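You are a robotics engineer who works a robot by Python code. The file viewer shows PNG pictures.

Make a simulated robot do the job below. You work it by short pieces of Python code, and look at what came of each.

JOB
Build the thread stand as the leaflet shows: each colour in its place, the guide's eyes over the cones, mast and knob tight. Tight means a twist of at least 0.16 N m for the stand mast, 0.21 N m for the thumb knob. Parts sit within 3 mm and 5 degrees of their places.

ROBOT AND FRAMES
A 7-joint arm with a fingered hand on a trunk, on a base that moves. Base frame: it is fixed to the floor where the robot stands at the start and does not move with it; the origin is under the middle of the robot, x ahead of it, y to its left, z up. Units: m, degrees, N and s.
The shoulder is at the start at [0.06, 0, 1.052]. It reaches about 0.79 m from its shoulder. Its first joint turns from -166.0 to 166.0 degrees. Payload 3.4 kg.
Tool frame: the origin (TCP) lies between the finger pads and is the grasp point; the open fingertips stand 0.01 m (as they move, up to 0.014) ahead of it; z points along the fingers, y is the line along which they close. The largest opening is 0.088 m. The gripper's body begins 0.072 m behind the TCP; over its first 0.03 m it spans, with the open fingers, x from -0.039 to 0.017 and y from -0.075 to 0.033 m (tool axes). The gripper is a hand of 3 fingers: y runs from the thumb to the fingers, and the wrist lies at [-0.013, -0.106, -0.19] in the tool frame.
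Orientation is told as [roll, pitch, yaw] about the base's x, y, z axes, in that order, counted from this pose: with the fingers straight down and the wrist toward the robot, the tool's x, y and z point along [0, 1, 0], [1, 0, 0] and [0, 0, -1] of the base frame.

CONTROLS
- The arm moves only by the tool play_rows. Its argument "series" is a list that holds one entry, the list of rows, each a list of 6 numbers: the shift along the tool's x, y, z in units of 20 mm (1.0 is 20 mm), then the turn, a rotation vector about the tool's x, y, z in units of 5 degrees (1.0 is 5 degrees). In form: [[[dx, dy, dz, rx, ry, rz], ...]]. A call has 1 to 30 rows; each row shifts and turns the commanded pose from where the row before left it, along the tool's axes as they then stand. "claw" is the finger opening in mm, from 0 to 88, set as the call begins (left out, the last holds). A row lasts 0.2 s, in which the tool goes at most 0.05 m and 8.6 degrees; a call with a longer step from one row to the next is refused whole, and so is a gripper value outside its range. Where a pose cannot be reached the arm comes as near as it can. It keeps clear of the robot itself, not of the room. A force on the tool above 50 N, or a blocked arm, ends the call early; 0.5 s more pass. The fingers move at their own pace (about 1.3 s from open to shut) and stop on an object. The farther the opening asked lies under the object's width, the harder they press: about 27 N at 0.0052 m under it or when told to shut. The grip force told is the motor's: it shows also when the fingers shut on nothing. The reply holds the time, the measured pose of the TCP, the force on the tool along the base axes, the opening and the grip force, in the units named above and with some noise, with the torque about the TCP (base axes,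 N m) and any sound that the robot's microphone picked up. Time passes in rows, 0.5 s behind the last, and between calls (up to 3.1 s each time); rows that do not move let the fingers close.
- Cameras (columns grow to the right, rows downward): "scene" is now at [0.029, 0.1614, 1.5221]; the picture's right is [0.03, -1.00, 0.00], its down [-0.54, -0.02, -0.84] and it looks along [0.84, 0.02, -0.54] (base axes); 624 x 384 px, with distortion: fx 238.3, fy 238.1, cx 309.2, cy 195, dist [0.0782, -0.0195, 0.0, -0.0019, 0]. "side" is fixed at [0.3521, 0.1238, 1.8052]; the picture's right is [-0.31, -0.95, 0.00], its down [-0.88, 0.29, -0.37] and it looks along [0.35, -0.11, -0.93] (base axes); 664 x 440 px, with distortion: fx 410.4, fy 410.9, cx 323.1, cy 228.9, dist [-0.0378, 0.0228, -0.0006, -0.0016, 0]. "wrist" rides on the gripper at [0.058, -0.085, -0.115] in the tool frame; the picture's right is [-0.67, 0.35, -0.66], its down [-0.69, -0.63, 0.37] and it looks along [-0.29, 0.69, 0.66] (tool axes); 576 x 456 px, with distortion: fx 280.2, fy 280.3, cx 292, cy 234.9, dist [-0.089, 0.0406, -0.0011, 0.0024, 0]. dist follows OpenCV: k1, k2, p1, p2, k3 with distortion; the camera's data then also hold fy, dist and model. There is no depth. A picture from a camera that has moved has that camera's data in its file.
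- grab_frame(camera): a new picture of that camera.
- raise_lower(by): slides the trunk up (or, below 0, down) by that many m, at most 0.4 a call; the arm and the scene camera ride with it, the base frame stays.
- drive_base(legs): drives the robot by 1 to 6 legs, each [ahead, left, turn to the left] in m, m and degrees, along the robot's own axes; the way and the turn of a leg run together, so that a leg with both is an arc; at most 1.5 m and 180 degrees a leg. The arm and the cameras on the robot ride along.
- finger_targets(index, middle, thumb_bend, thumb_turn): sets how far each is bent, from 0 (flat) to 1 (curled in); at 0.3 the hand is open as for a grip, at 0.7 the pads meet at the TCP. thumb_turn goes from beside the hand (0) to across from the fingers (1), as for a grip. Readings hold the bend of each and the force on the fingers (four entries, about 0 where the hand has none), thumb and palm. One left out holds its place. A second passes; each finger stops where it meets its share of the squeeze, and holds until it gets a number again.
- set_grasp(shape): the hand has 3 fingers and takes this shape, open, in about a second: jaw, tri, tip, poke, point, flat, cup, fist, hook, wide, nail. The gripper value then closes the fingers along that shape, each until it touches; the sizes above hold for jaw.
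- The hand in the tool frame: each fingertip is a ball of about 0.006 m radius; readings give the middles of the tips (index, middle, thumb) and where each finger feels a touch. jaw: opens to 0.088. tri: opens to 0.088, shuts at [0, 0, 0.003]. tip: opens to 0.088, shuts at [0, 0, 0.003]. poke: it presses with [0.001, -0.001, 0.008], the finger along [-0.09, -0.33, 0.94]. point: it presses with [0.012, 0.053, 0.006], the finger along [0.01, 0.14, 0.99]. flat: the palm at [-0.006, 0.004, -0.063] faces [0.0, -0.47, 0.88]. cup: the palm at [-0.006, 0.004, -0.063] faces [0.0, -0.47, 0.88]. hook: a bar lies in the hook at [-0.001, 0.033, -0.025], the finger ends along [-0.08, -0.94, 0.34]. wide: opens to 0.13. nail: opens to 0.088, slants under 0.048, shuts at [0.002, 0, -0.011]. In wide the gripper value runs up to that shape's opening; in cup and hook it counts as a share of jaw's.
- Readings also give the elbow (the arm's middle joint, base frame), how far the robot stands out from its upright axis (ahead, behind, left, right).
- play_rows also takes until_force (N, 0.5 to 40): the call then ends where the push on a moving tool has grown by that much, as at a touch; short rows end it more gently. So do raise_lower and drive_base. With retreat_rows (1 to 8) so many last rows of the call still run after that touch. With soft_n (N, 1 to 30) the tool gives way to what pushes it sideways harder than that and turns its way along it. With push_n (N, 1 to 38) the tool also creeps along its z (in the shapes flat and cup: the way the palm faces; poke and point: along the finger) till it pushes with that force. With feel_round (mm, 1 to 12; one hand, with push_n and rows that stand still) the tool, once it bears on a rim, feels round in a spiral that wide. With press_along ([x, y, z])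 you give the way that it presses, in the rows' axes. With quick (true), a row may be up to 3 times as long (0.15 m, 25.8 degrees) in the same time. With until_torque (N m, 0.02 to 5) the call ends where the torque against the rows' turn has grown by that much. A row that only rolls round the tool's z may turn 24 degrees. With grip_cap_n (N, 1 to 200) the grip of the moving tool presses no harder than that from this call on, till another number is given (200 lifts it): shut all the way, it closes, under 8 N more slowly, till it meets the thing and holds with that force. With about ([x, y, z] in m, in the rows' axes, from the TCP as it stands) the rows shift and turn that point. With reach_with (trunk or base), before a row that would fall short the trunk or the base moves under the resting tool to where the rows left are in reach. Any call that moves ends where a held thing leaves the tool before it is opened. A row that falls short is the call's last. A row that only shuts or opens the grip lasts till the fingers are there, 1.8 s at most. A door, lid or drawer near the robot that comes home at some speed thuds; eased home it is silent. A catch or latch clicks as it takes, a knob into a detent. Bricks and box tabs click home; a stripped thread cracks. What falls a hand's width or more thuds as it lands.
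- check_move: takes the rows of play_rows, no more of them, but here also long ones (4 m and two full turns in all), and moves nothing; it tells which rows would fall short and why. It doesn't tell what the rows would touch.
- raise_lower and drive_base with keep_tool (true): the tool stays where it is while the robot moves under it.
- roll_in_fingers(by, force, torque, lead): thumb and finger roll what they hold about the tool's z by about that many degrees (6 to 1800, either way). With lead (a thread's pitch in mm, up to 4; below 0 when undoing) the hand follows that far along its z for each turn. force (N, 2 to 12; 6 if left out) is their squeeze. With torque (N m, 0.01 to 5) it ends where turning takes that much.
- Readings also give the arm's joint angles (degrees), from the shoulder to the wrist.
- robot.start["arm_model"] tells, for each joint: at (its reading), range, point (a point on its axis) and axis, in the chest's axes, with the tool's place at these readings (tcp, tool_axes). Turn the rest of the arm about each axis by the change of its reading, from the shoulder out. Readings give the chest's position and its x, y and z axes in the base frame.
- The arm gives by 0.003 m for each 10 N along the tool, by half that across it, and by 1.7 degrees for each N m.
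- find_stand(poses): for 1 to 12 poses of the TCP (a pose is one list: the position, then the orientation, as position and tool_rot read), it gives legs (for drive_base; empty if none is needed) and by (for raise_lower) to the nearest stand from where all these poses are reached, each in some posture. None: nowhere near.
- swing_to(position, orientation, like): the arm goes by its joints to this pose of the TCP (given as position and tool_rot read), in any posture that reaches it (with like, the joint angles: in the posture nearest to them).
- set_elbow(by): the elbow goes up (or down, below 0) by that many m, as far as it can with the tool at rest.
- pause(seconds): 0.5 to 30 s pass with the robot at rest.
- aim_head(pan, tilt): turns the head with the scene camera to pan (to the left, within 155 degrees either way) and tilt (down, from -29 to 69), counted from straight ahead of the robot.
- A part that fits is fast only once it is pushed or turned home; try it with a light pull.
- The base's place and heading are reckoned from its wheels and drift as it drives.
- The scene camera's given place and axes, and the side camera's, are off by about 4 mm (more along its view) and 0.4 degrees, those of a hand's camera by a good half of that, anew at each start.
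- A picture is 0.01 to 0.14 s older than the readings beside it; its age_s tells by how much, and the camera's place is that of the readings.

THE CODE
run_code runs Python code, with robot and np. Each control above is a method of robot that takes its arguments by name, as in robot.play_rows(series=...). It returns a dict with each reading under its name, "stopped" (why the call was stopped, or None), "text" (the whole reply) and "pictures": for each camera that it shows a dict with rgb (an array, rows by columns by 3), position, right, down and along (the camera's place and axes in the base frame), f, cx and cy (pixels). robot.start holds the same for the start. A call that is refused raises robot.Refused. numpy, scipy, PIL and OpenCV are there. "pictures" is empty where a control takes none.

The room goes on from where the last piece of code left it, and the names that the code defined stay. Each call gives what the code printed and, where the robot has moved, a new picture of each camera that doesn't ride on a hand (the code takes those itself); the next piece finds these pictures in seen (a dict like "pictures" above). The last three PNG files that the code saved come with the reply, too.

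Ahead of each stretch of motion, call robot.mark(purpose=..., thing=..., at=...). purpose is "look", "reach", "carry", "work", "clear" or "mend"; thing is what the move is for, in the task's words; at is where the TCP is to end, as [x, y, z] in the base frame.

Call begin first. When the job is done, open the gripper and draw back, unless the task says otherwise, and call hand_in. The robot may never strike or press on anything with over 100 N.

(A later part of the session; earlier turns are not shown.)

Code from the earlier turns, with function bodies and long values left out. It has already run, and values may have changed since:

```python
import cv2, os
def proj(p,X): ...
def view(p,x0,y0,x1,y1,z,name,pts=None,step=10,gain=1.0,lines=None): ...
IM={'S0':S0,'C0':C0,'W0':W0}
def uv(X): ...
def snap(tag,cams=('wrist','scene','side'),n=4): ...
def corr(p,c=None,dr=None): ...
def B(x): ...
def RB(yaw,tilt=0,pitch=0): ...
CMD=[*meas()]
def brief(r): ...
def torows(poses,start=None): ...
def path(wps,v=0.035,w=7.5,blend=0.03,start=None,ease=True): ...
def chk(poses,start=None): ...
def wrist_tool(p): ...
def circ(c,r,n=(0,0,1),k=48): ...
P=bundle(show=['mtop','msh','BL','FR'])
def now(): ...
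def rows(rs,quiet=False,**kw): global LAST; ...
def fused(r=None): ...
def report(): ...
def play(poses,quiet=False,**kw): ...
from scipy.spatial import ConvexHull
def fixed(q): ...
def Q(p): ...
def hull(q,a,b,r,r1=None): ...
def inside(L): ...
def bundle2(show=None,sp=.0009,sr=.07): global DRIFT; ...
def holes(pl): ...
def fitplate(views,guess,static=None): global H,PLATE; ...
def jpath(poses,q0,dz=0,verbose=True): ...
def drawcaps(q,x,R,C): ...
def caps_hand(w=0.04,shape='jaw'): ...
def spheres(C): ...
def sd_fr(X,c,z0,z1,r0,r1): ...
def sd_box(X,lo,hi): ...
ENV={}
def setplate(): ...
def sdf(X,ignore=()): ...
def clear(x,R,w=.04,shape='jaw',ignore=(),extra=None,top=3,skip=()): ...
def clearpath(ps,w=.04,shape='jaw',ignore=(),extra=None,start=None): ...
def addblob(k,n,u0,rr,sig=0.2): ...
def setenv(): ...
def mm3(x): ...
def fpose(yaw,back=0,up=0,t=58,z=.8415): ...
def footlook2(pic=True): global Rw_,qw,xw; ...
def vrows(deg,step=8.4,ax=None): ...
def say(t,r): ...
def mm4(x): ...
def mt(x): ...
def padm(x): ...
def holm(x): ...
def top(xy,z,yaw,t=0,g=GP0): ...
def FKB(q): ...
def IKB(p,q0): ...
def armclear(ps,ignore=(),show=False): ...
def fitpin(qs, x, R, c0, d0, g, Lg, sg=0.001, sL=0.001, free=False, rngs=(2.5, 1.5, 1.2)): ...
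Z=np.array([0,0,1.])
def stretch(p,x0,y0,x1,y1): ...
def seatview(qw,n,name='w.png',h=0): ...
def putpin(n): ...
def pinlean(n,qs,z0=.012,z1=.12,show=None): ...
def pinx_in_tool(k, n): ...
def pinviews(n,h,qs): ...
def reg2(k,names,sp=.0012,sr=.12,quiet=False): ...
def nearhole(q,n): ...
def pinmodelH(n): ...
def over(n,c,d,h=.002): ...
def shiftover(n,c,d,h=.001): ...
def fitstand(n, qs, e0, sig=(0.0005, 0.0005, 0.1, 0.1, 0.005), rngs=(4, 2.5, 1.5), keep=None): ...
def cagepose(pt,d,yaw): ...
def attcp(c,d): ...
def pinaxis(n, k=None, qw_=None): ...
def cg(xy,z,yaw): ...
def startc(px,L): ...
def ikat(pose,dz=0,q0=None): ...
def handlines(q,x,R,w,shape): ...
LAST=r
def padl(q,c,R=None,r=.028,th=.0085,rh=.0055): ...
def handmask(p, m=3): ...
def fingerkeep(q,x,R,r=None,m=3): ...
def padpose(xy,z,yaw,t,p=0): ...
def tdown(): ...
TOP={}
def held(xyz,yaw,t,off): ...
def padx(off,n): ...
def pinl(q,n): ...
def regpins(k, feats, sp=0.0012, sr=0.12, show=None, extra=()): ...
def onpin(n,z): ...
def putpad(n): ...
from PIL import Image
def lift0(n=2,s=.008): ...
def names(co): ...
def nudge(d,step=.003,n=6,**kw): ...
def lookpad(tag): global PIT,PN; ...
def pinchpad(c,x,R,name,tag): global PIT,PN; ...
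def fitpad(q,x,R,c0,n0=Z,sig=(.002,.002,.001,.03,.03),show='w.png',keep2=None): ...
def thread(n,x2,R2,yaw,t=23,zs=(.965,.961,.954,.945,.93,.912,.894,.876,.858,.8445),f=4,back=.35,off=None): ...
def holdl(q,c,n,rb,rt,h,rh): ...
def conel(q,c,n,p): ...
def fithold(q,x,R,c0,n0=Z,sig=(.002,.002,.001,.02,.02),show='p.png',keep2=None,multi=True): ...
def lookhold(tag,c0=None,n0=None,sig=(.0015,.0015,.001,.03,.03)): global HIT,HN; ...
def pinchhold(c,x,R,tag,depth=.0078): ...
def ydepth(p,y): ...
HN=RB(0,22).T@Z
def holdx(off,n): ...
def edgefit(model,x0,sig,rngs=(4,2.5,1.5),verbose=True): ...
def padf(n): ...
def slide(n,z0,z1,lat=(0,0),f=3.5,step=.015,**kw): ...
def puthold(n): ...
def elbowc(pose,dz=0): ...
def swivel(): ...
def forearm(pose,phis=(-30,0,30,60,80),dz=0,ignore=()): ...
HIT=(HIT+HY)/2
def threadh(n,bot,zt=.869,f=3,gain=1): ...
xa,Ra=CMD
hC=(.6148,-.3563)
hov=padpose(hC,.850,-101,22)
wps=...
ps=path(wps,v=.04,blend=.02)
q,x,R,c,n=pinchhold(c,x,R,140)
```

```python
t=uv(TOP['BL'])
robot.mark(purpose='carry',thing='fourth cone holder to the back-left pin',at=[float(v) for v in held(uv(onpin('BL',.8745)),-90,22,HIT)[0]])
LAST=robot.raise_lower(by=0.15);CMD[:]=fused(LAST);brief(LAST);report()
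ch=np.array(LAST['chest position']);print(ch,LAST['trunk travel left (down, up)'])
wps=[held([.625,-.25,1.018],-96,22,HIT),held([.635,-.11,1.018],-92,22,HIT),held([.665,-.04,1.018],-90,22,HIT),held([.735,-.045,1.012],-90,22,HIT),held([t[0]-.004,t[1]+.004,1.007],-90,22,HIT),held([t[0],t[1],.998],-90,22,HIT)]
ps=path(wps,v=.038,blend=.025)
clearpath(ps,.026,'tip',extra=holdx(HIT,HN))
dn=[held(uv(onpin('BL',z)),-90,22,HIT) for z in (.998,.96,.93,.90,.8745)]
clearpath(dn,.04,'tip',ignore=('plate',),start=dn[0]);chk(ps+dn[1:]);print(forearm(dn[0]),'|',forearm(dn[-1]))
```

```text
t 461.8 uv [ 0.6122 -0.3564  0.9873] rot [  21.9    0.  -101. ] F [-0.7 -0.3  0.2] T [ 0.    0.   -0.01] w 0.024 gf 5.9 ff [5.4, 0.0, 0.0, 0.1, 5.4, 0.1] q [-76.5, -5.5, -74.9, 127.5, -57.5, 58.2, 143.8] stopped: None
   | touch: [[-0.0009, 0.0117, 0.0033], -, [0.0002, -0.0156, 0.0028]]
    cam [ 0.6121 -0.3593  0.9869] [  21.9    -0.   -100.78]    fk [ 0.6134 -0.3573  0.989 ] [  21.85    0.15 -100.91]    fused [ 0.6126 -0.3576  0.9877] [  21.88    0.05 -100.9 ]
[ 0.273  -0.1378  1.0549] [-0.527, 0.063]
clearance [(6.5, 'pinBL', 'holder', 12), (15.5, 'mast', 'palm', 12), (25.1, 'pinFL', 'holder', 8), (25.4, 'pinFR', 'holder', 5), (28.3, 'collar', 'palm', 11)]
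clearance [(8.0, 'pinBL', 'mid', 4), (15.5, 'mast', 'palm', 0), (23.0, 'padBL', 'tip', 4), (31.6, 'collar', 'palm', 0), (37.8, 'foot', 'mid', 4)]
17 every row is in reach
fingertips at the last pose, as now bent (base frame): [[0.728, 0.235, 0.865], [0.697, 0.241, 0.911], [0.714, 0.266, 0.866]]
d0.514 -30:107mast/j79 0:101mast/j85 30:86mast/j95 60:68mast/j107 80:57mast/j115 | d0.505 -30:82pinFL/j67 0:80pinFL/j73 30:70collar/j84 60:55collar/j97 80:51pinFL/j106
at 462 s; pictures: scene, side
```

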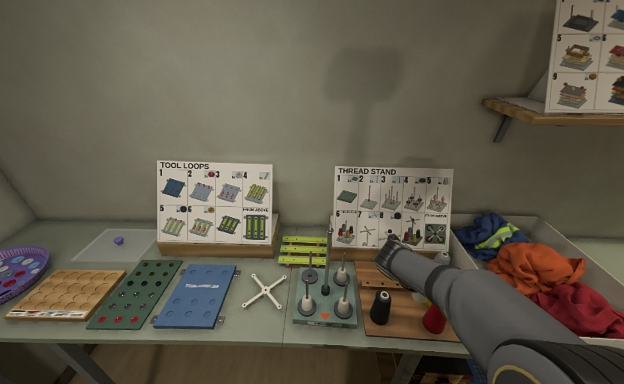

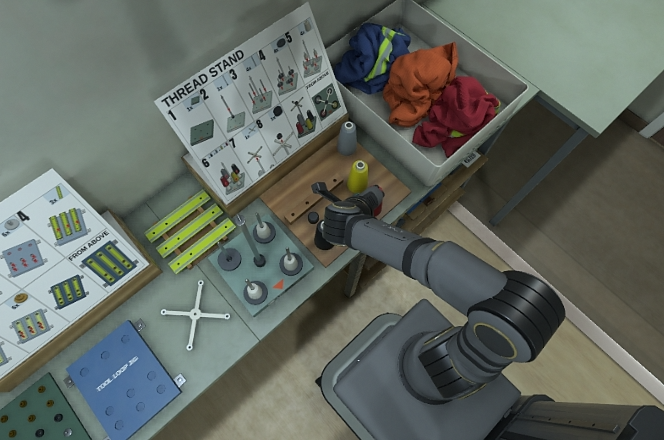

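```python
r=play(ps)
q,x,R,c,n=lookhold(141)
print(LAST['fingertips'],swivel())
view(q,0,0,576,456,2,'w.png',step=20,gain=1.3,lines=sum([pinl(q,k) for k in ('BL','BR')],[]));
```

```text
t 465.4 uv [ 0.7591 -0.0715  0.9927] rot [ 22.   -0.3 -90. ] F [ 0.7 -0.1 -0.5] T [-0.005  0.013 -0.02 ] w 0.024 gf 6.5 ff [5.2, 0.1, 0.0, 0.0, 5.3, 0.1] q [-57.6, 48.7, -44.5, 66.5, -11.0, 73.7, 125.6] stopped: None
   | touch: [[-0.0013, 0.0125, 0.003], -, [0.0001, -0.0152, 0.0032]]
   | joints allow a turn about the tool's z of: [40.0, -250.0]
    cam [ 0.7588 -0.0703  0.9914] [ 21.77  -0.15 -89.94]    fk [ 0.7608 -0.0718  0.9931] [ 21.95  -0.17 -90.02]    fused [ 0.7596 -0.0712  0.9924] [ 21.91  -0.21 -89.99]
    aim [ 0.7579 -0.0699  0.9908]
holder top [ 0.7603 -0.0694  0.9991] bottom [ 0.7603 -0.0691  0.9596] tilt [ 0.  -0.4] in tool [ 0.0042 -0.0008 -0.0065] [ 0.371  0.01  -0.928] [109, 63, 28]
[[0.0, 0.0159, 0.0026], [-0.0065, -0.0021, -0.0486], [0.0, -0.0186, 0.0022]] -32.82280670154364
at 465 s; pictures: scene, side, p.png, w.png
```

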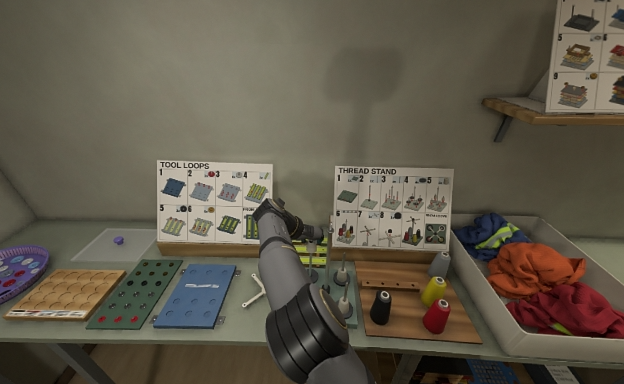

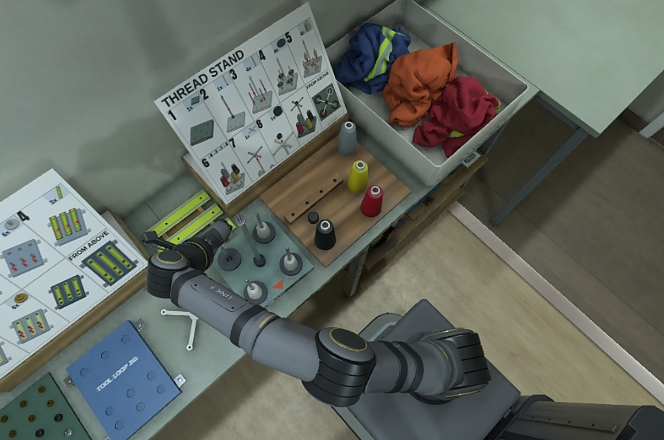

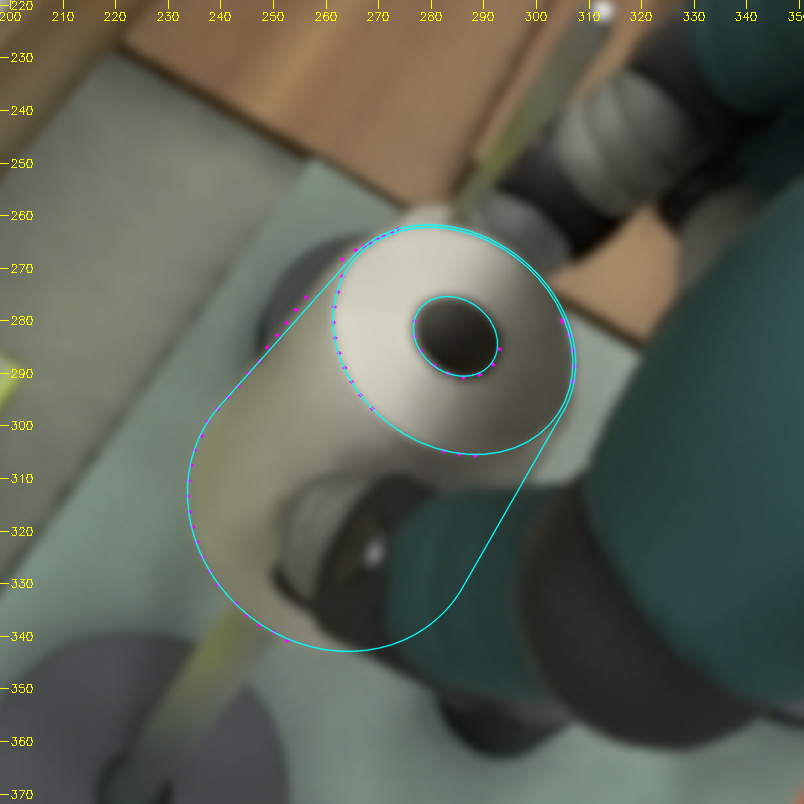

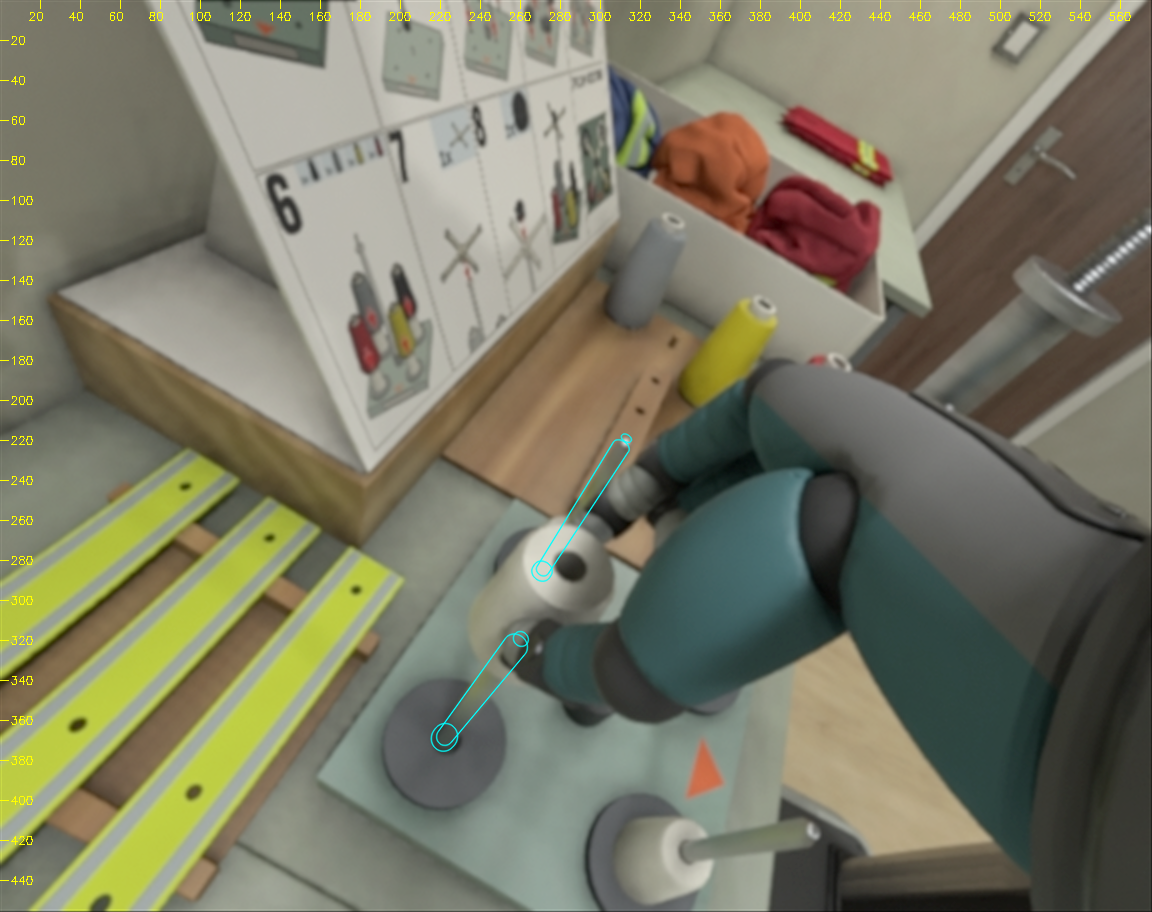

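```python
hk=inside(hull(q,c-n*.041,c,.019,.014))
qq,x2,R2=regpins('W141',[padf('BL'),padf('FL'),('s','BL',.02,.07),('s','BR',.07,.115),('s','FL',.06,.115),('m',1.065,1.088)],show=(160,130,560,456),extra=(hk,),sp=.001,sr=.08)
print('holder bottom',uv(x2+R2@(HIT-HN*.0395)),'pin',uv(TOP['BL']))
```

```text
W141 shift [-0.2 -2.3 -0.4] [-0.07 -0.06  0.03] tool [ 0.7588 -0.0727  0.9911] [120, 88, 17, 11, 21, 0, 42, 43, 59, 61]
holder bottom [ 0.7603 -0.0716  0.9592] pin [ 0.7594 -0.069   0.9525]
at 465 s; pictures: w.png
```

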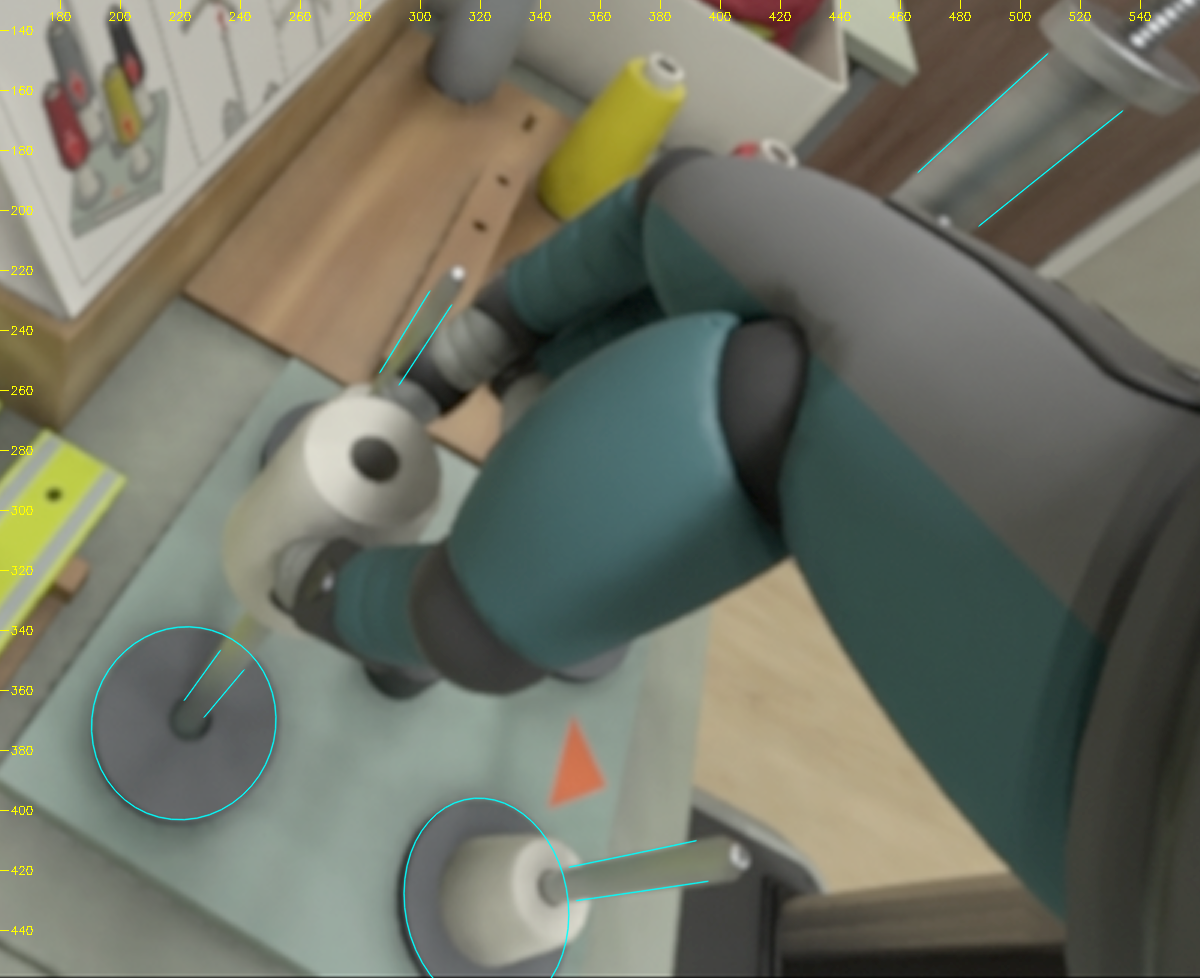

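```python
r=threadh('BL',x2+R2@(HIT-HN*.0395),gain=.8)
q,x,R,c,n=lookhold(142)
print('pin',uv(onpin('BL',c[2])))
```

```text
corr [-0.0007  0.0021  0.    ] gap 0.006717787373384465
t 471.4 uv [ 0.7613 -0.065   0.8773] rot [ 22.   -0.3 -90. ] F [ 0.5 -2.4 -0.4] T [-0.044 -0.024  0.   ] w 0.0246 gf 6.1 ff [6.1, 0.1, 0.1, 0.0, 4.5, 0.0] q [-56.9, 60.0, -41.0, 69.6, -8.3, 63.0, 133.5] stopped: stopped in row 12: the force on the tool changed by as much as was asked; the commanded pose now lies on the row's line, as far along as the tool got
   | touch: [[-0.0008, 0.0129, 0.0034], -, [0.0007, -0.0145, 0.0025]]
   | joints allow a turn about the tool's z of: [60.0, -360.0]
   | stopped in row 12: the force on the tool changed by as much as was asked; the commanded pose now lies on the row's line, as far along as the tool got
    cam [ 0.7606 -0.0647  0.8774] [ 21.83  -0.33 -89.95]    fk [ 0.7621 -0.0644  0.8777] [ 21.86  -0.13 -89.94]    fused [ 0.7613 -0.0647  0.8774] [ 21.9   -0.25 -89.97]
    aim [ 0.7605 -0.0673  0.8627]
holder top [ 0.7617 -0.0644  0.8844] bottom [ 0.7615 -0.0653  0.8449] tilt [0.2 1.3] in tool [ 0.0036 -0.0003 -0.0061] [ 0.376 -0.017 -0.927] [106, 66, 26]
pin [ 0.7603 -0.068   0.8844]
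at 471 s; pictures: scene, side, p.png
```

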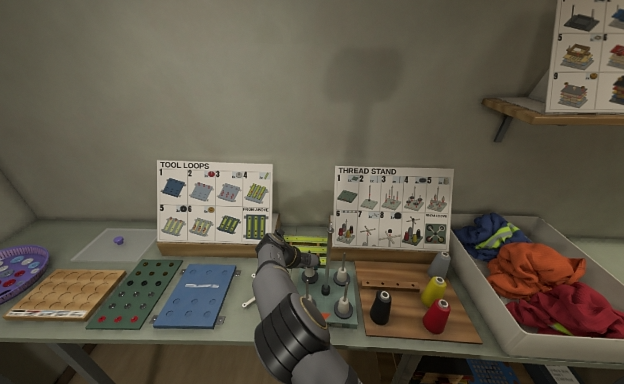

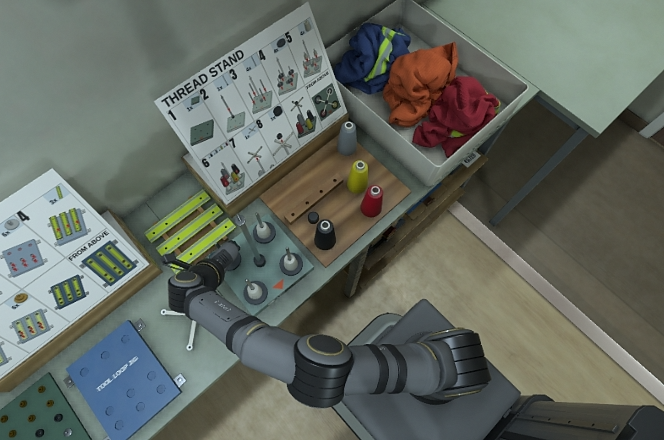

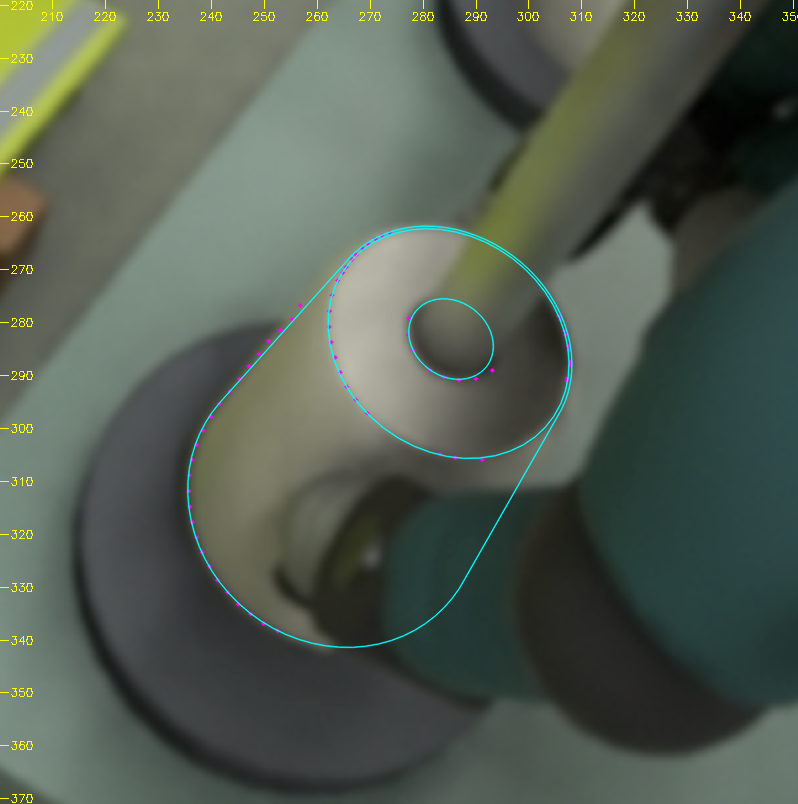

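```python
r=nudge([-.0004,-.002,0],step=.0035,n=5,until_force=4)
q,x,R,c,n=lookhold(143)
print('pin',uv(onpin('BL',c[2])))
```

```text
t 472.8 uv [ 0.7585 -0.0666  0.8637] rot [ 21.9  -0.2 -90. ] F [-0.1  0.4  3. ] T [-0.002  0.045 -0.01 ] w 0.0249 gf 6.2 ff [5.6, 0.0, 0.1, 0.0, 5.9, 0.0] q [-56.9, 61.2, -40.7, 70.4, -8.1, 61.4, 134.4] stopped: None
   | touch: [[-0.0017, 0.0126, 0.0037], -, [-0.0003, -0.0146, 0.0032]]
   | joints allow a turn about the tool's z of: [60.0, -350.0]
    cam [ 0.7589 -0.0676  0.8634] [ 21.85  -0.28 -89.73]    fk [ 0.7606 -0.0664  0.864 ] [ 21.88  -0.16 -89.94]    fused [ 0.7593 -0.0669  0.8637] [ 21.88  -0.21 -89.9 ]
    aim [ 0.7609 -0.0667  0.8624]
holder top [ 0.7602 -0.0674  0.8709] bottom [ 0.7605 -0.0674  0.8314] tilt [-0.5 -0. ] in tool [ 0.004  -0.0001 -0.0065] [ 0.365  0.005 -0.931] [84, 82, 26]
pin [ 0.7604 -0.0678  0.8709]
at 473 s; pictures: scene, side, p.png
```

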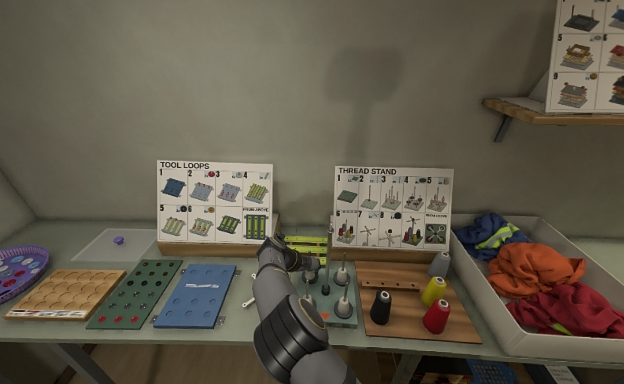

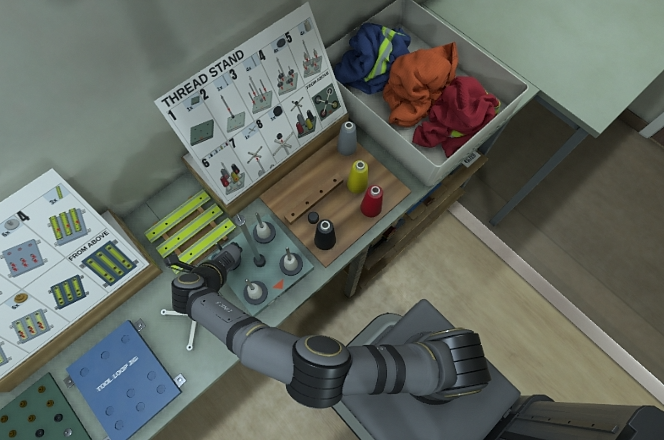

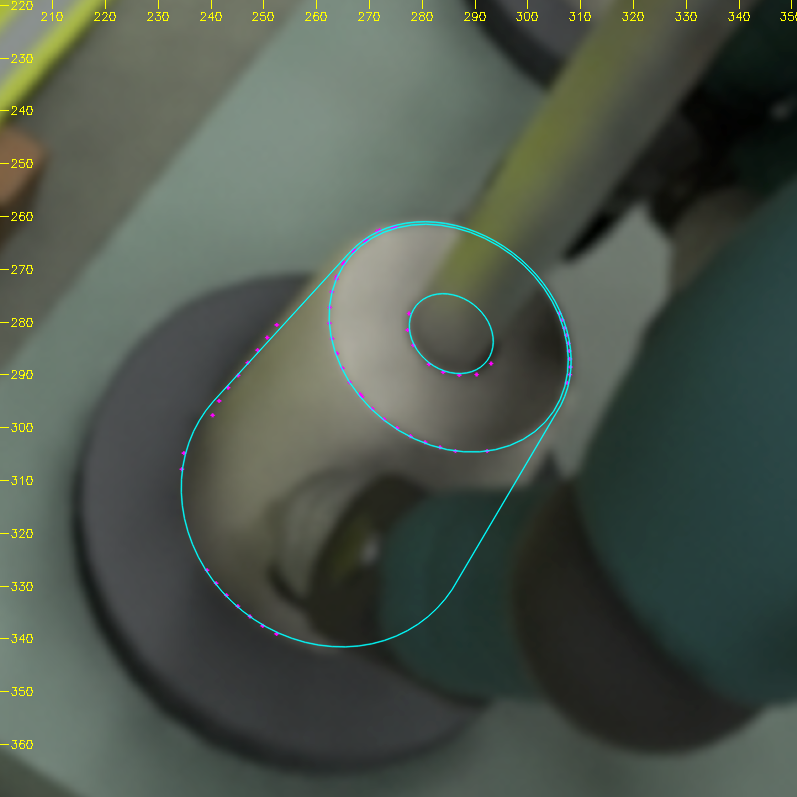

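```python
puthold('BL')
CP=[.0283,.0195,.100,.011,.110,.0073]
def conel(q,c,n,p=None):
    rb,rt,ht,rc,hc,rh=p or CP
    X=np.vstack([proj(q,circ(c-n*a,r_,n,72)) for a,r_ in ((hc,rb-.004),(hc-.004,rb),(hc-ht+.002,rt),(hc-ht,rt-.002))]);H_=X[ConvexHull(X).vertices]
    return [np.vstack([H_,H_[:1]]),hull(q,c-n*(hc-ht),c,rc+.0005,rc),proj(q,circ(c,rh,n))]
outs=[]
for k,nm in [('W139','red'),('W139','yellow'),('W109','grey')]:
    q=fixed(corr(IM[k]));x,R=wrist_tool(IM[k]);kp=fingerkeep(q,x,R)
    c0=B([*ENV[nm][1][:2],.918])
    def model(e):
        p=list(np.array(CP)+[e[2],e[3],e[4],e[5],e[6],e[7]]);c=c0+[e[0],e[1],e[6]];L=conel(q,c,Z,p);i0=inside(L[0]);i1=inside(L[1])
        return [(q,L[0],lambda u:kp(u) and i1(u),1),(q,L[1],kp,1),(q,L[2],kp,1)]
    e,E=edgefit(model,np.zeros(8),np.array([.003,.003,.001,.001,.002,.001,.002,.001]),rngs=(5,3,2,1.2),verbose=False)
    print(k,nm,uv(c0+[e[0],e[1],e[6]]),np.array(CP)+e[2:],[len(a) for a in E])
    uc=proj(q,c0-Z*.05)[0];hh=.07/np.linalg.norm(c0-Z*.03-q['position'])*280
    outs.append(cv2.resize(view(q,uc[0]-hh,uc[1]-hh,uc[0]+hh,uc[1]+hh,250/hh,None,lines=[m[1] for m in model(e)],gain=1.4,step=20),(500,500)))
Image.fromarray(np.hstack(outs)).save('w.png')
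for nm,pn in (('black','BR'),('grey','BL'),('yellow','FR'),('red','FL')):
    s=[];s2=[]
    for yaw in range(-120,91,15):
        pp=top(ENV[nm][1][:2],.897,yaw)
        cl=clear(*pp,.056,'jaw',top=1,ignore=(nm,))[0];s.append('%d:%d%s/%s'%(yaw,cl[0],'' if cl[0]>15 else cl[1],forearm(pp,(0,)).split('/')[1]))
        dn=[top(uv(P[pn]),z,yaw) for z in (1.05,1.02,.99,.96,.922)]
        cl=min(clear(*p_,.056,'jaw',top=1,ignore=('pin'+pn,))[0] for p_ in dn);s2.append('%d:%d%s/d%d'%(yaw,cl[0],'' if cl[0]>15 else cl[1],elbowc(dn[0])[-1]*100))
    print(nm,' '.join(s));print('  ',pn,' '.join(s2))
```

```text
W139 red [ 0.6261 -0.4378  0.9178] [0.0292 0.02   0.101  0.0108 0.1098 0.007 ] [312, 102, 58]
W139 yellow [ 0.7033 -0.4605  0.9177] [0.0292 0.0202 0.1011 0.0108 0.1097 0.0069] [359, 99, 57]
W109 grey [ 0.8061 -0.5199  0.9157] [0.0293 0.0205 0.101  0.0112 0.1077 0.0095] [353, 92, 42]
black -120:7collar/j83 -105:13collar/j74 -90:32/j65 -75:35/j55 -60:48/j44 -45:52/j33 -30:59/j21 -15:59/j10 0:59/j10 15:59/j22 30:60/j33 45:62/j45 60:56/j55 75:53/j65 90:53/j74
   BR -120:29/d59 -105:13collar/d57 -90:-3collar/d55 -75:-22collar/d52 -60:-38collar/d50 -45:-35collar/d47 -30:-18collar/d45 -15:-4collar/d44 0:13collar/d44 15:29/d44 30:43/d45 45:43/d47 60:43/d49 75:38/d52 90:29/d54
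grey -120:5leaflet/j101 -105:16/j91 -90:17/j75 -75:16/j59 -60:18/j46 -45:18/j36 -30:14leaflet/j32 -15:13leaflet/j35 0:13leaflet/j44 15:12leaflet/j58 30:14leaflet/j78 45:17/j87 60:22/j96 75:19/j106 90:18/j115
   BL -120:18/d64 -105:22/d62 -90:30/d59 -75:35/d57 -60:38/d54 -45:39/d52 -30:29/d49 -15:13collar/d48 0:-3collar/d47 15:-22collar/d46 30:-38collar/d47 45:-35collar/d48 60:-18collar/d50 75:-4collar/d53 90:13collar/d55
yellow -120:44/j81 -105:53/j69 -90:50/j57 -75:40/j45 -60:30/j33 -45:21/j22 -30:15/j16 -15:12red/j19 0:15/j29 15:21/j41 30:30/j53 45:40/j66 60:50/j78 75:52/j90 90:43/j103
   FR -120:-18collar/d50 -105:-4collar/d48 -90:13collar/d45 -75:29/d43 -60:43/d40 -45:43/d38 -30:43/d36 -15:38/d35 0:29/d34 15:22/d34 30:18/d36 45:19/d37 60:18/d39 75:22/d42 90:30/d44
red -120:50/j73 -105:52/j62 -90:43/j52 -75:32/j40 -60:22/j28 -45:14yellow/j17 -30:10yellow/j9 -15:11yellow/j16 0:10yellow/j27 15:15yellow/j39 30:23/j50 45:34/j61 60:44/j71 75:53/j81 90:50/j89
   FL -120:43/d55 -105:38/d53 -90:29/d51 -75:22/d48 -60:18/d46 -45:19/d43 -30:18/d41 -15:22/d39 0:30/d38 15:35/d37 30:38/d38 45:39/d39 60:29/d40 75:13collar/d43 90:-3collar/d45
at 473 s; pictures: w.png
```

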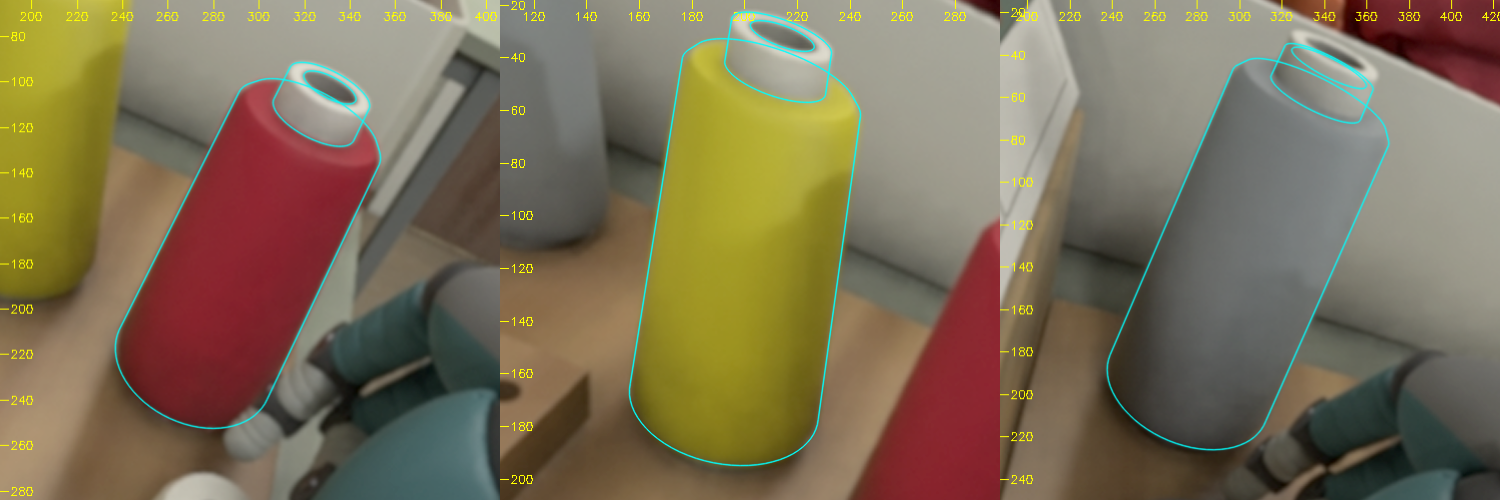

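```python
CP=[.0292,.0201,.101,.0108,.1098,.007]
a=view(IM['W117'],180,10,280,160,5,None,step=50,gain=1.2)
b=view(IM['W117'],340,60,450,170,6.8,None,step=50,gain=1.2)
Image.fromarray(np.hstack([a[:748],b[:748]])).save('w.png')
```

```text
at 473 s; pictures: w.png
```

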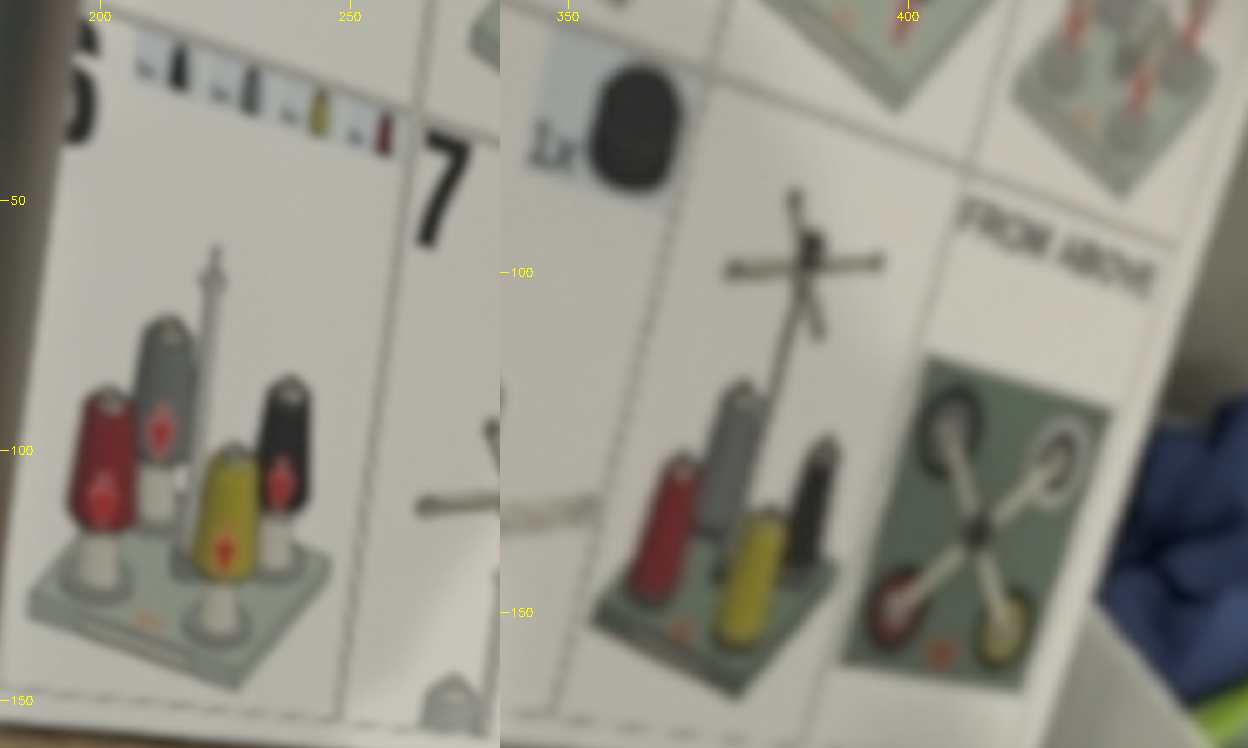

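```python
for nm in ('black','grey','yellow','red'):
    e_=ENV[nm];ENV[nm]=('fr',e_[1],.807,.919,.0295,.0185)
xa,Ra=CMD
hov=top((.6418,-.2817),.95,30)
wps=[(xa+B([-.004,.002,.03]),Ra),(xa+B([-.03,.015,.10]),RB(-88,21)),top((.655,-.045),.985,-72,17),top((.62,-.11),.99,-48,12),top((.62,-.2),.985,-10,6),top((.638,-.272),.965,25,1),hov]
ps=path(wps,v=.04,w=8,blend=.025)
clearpath(ps,.042,'tip',ignore=('padBL',));chk(ps)
for p_ in ps[::2]: print(uv(p_[0]),forearm(p_))
```

```text
clearance [(6.6, 'holdBL', 'tip', 0), (8.3, 'pinBL', 'mid', 0), (14.2, 'mast', 'fing', 3), (22.8, 'black', 'tip', 18), (24.7, 'pinFR', 'tip', 11)]
19 every row is in reach
fingertips at the last pose, as now bent (base frame): [[0.708, 0.019, 0.944], [0.704, 0.0, 0.996], [0.688, -0.009, 0.945]]
[ 0.7564 -0.0654  0.8832] d0.505 -30:95pinFL/j69 0:93collar/j75 30:73collar/j86 60:56collar/j99 80:54mast/j107
[ 0.7297 -0.0535  0.9544] d0.492 -30:123collar/j74 0:118mast/j80 30:101mast/j92 60:80mast/j106 80:70collar/j115
[ 0.6672 -0.0472  0.9819] d0.433 -30:153mast/j66 0:153mast/j74 30:147mast/j89 60:125mast/j106 80:111mast/j118
[ 0.6364 -0.0807  0.9881] d0.371 -30:151mast/j53 0:151mast/j63 30:151mast/j80 60:145mast/j101 80:135mast/j114
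[ 0.6208 -0.1208  0.9896] d0.322 -30:150mast/j41 0:150mast/j50 30:150mast/j69 60:150mast/j91 80:150mast/j106
[ 0.6205 -0.1577  0.9875] d0.294 -30:151mast/j31 0:151mast/j36 30:151mast/j55 60:151mast/j78 80:151mast/j94
[ 0.6206 -0.1943  0.9851] d0.284 -30:164mast/j33 0:164mast/j26 30:164mast/j41 60:164mast/j64 80:164mast/j79
[ 0.627  -0.2273  0.9772] d0.292 -30:179mast/j42 0:179mast/j25 30:179mast/j31 60:179mast/j51 80:179mast/j66
[ 0.6348 -0.2595  0.9682] d0.314 -30:201mast/j53 0:201mast/j34 30:201mast/j30 60:201mast/j44 80:201mast/j58
[ 0.6412 -0.2807  0.95  ] d0.332 -30:189black/j59 0:189black/j40 30:189black/j32 60:189black/j43 80:189black/j56
at 473 s; pictures: scene, side
```

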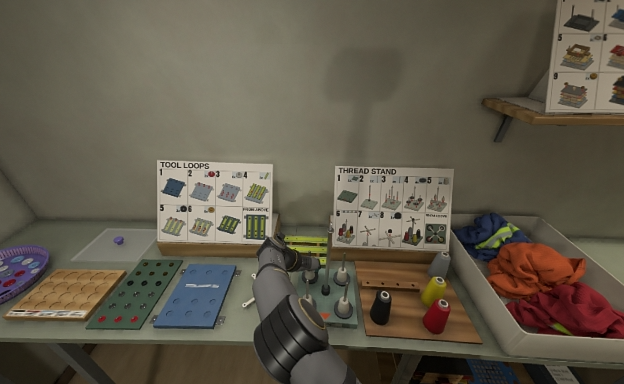

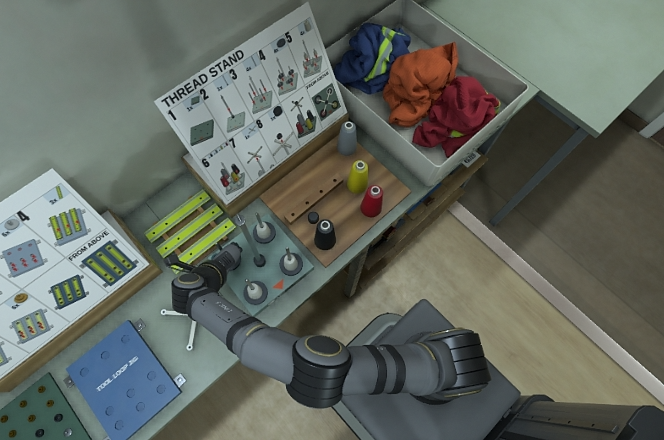

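```python
robot.mark(purpose='reach',thing='black thread cone',at=[float(v) for v in top((.6418,-.2817),.897,30)[0]])
r=rows([[0]*6]+torows(ps),claw=42)
LAST=robot.set_grasp(shape='tri');CMD[:]=fused(LAST);brief(LAST);print(LAST['fingertips'])
def fitcone(q,x,R,c0,n0=Z,sig=(.003,.003,.001,.01,.01),show='p.png',multi=True,gain=1.4):
    kp=fingerkeep(q,x,R)
    a=np.cross(n0,[1,0,0]);a/=np.linalg.norm(a);b=np.cross(n0,a);best=None
    for da,db in ([(0,0),(.003,0),(-.003,0),(0,.003),(0,-.003)] if multi else [(0,0)]):
        c1=c0+a*da+b*db
        def un(e,c1=c1): n=n0+a*e[3]+b*e[4];return c1+e[:3],n/np.linalg.norm(n)
        def model(e,un=un):
            c,n=un(e);L=conel(q,c,n);i1=inside(L[1])
            return [(q,L[0],lambda u:kp(u) and i1(u),1),(q,L[1],kp,1),(q,L[2],kp,1)]
        e,E=edgefit(model,np.zeros(5),np.array(sig),rngs=(4,2,1.2),verbose=False)
        s=len(E[0])+len(E[1])+2*len(E[2])-np.sum((e[3:]/.03)**2)*3
        if best is None or s>best[0]+3: best=(s,e,E,un,model)
    s,e,E,un,model=best;c,n=un(e)
    print('cone top',uv(c),'bottom',uv(c-n*.11),'tilt',np.degrees(uv(n)[:2]).round(1),'in tool',(R.T@(c-x)).round(4),(R.T@n).round(3),[len(i) for i in E])
    if show:
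        u=proj(q,c-n*.04)[0];h=.065/np.linalg.norm(c-n*.03-q['position'])*q['f']*1.1
        view(q,u[0]-h,u[1]-h,u[0]+h,u[1]+h,400/h,show,gain=gain,lines=[m[1] for m in model(e)],pts=np.vstack(E)[::3],step=20)
    return c,n
snap(144)
q=fixed(corr(IM['W144']));x,R=wrist_tool(IM['W144'])
c,n=fitcone(q,x,R,B([.6418,-.2817,.9177]))
view(q,0,0,576,456,2,'w.png',step=20,gain=1.3);
```

```text
t 478.9 uv [ 0.6389 -0.2815  0.9474] rot [ 0.2 -0.2 29.8] F [-0.1 -0.7  0.5] T [0.04  0.015 0.02 ] w 0.0418 gf 0.1 ff [0.0, 0.0, 0.1, 0.0, 0.1, 0.1] q [-86.0, -65.5, -82.7, 124.1, -65.7, 44.8, 0.5] stopped: None
   | joints allow a turn about the tool's z of: [180.0, -170.0]
    cam [ 0.6403 -0.2806  0.9481] [ 0.11 -0.27 29.91]    fk [ 0.6417 -0.2818  0.9475] [ 0.3  -0.34 29.81]    fused [ 0.6403 -0.2813  0.9477] [ 0.2  -0.27 29.84]
t 479.8 uv [ 0.6389 -0.2815  0.9474] rot [ 0.2 -0.2 29.8] F [ 0.4 -0.4  0.1] T [ 0.001 -0.022  0.02 ] w 0.0778 gf 0.1 ff [0.1, 0.0, 0.0, 0.0, 0.0, 0.0] q [-86.0, -65.5, -82.7, 124.1, -65.7, 44.8, 0.5] stopped: None
[[0.0076, 0.0489, 0.002], [-0.0068, 0.0477, 0.0029], [0.0003, -0.0499, 0.0011]]
cone top [ 0.643  -0.2809  0.9161] bottom [ 0.6441 -0.2814  0.8061] tilt [-0.6  0.2] in tool [-0.0018  0.002   0.032 ] [ 0.01  -0.002 -1.   ] [276, 121, 67]
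at 480 s; pictures: scene, side, p.png, w.png
```

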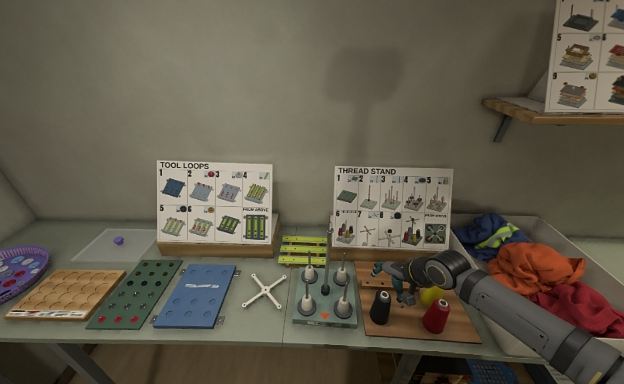

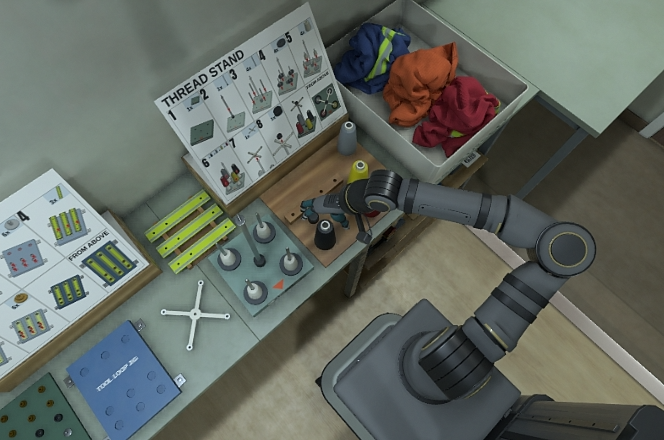

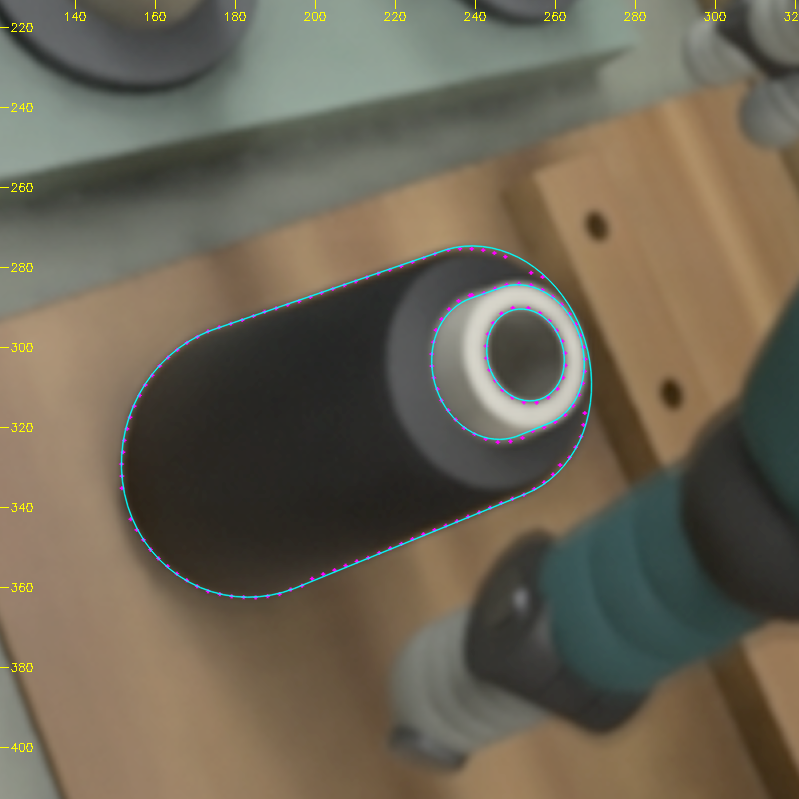

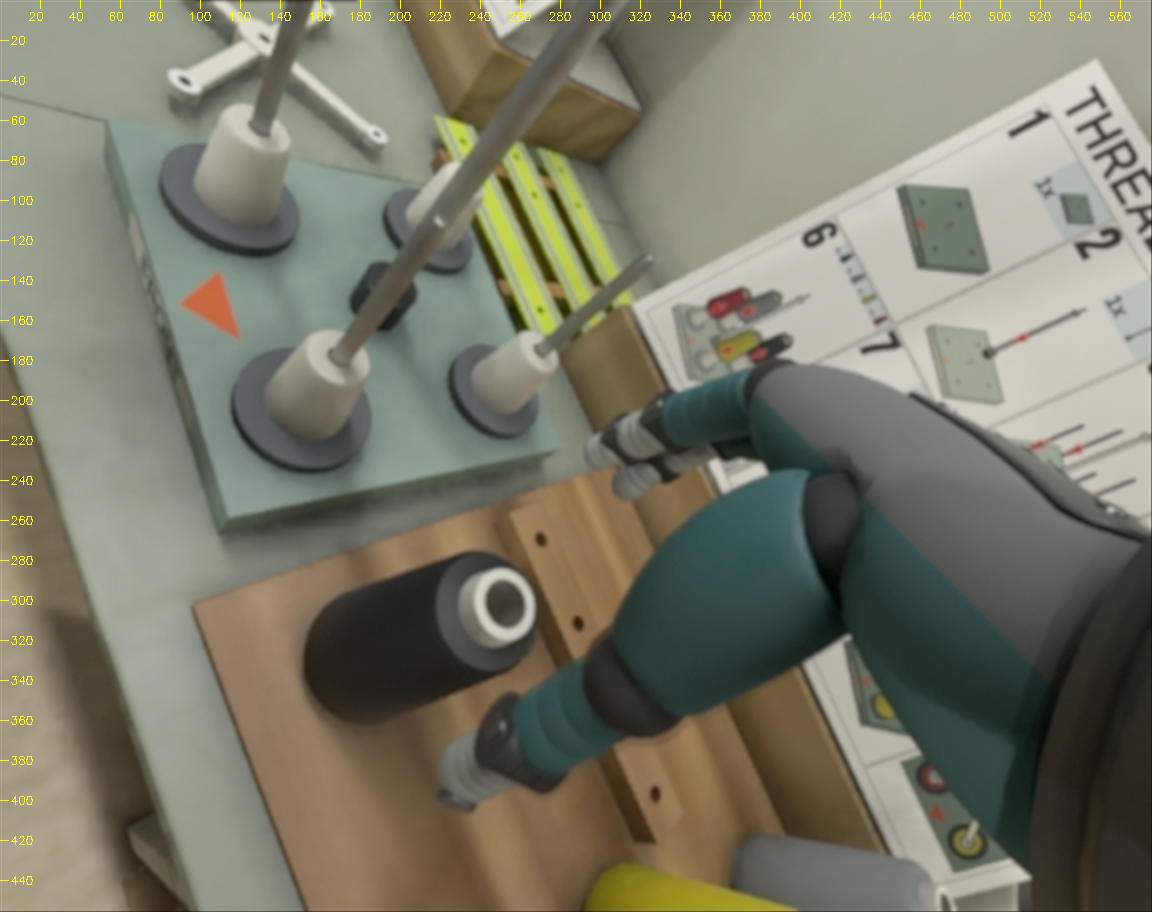

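```python
def lookcone(tag,c0=None,n0=None,sig=(.0015,.0015,.001,.02,.02),gain=1.4):
    global CIT,CN
    snap(tag,('wrist',))
    q=fixed(corr(IM['W%d'%tag]));x,R=wrist_tool(IM['W%d'%tag])
    c,n=fitcone(q,x,R,x+R@CIT if c0 is None else c0,R@CN if n0 is None else n0,sig=sig,gain=gain)
    CIT=R.T@(c-x);CN=R.T@n
    return q,x,R,c,n
def gripcone(c,x,R,tag,claw=62):
    d=c-Z*.022-x;print('corr',uv(d));assert np.linalg.norm(d[:2])<.008
    xa,Ra=CMD;dl=np.r_[d[:2],0]*.85
    fr=(.25,.6,.9,1) if d[2]<-.03 else (.6,1)
    r=play([(xa+dl*min(1,f_*2)+Z*d[2]*f_,Ra) for f_ in fr],claw=claw,quiet=True)
    if r['stopped'] or max(r['finger forces'])>1: print(r['text']);return
    r=rows([[0]*6]*2,claw=0,grip_cap_n=12);print(r['fingertips'])
    x,R=now()
    return lookcone(tag,x+R@[0,-.001,-.022],Z,sig=(.002,.002,.002,.01,.01))
q,x,R,c,n=gripcone(c,x,R,145)
```

```text
corr [ 0.0028 -0.0005 -0.054 ]
t 483.6 uv [ 0.6422 -0.2819  0.8934] rot [ 0.2 -0.4 29.9] F [-0.3 -0.1  0.1] T [-0.016 -0.036 -0.01 ] w 0.0341 gf 12.3 ff [5.5, 6.7, 0.0, 0.0, 11.6, 0.0] q [-89.0, -65.5, -93.2, 125.8, -72.8, 36.2, 2.7] stopped: None
   | mean force: [0.0, 0.11, 0.1]
   | touch: [[0.0052, 0.0189, 0.0037], [-0.0069, 0.0186, 0.0041], [0.0005, -0.0233, 0.003]]
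   | joints allow a turn about the tool's z of: [180.0, -180.0]
    cam [ 0.6426 -0.2816  0.8933] [ 0.07 -0.4  29.88]    fk [ 0.6442 -0.2817  0.8927] [ 0.27 -0.33 29.86]    fused [ 0.643  -0.2817  0.8932] [ 0.18 -0.38 29.87]
[[0.0068, 0.0228, 0.004], [-0.0068, 0.0207, 0.0038], [0.0012, -0.0272, 0.0027]]
cone top [ 0.6425 -0.2819  0.9172] bottom [ 0.6435 -0.2823  0.8072] tilt [-0.5  0.2] in tool [-0.0002 -0.0001 -0.0238] [ 0.008  0.001 -1.   ] [228, 33, 14]
at 484 s; pictures: scene, side, p.png
```

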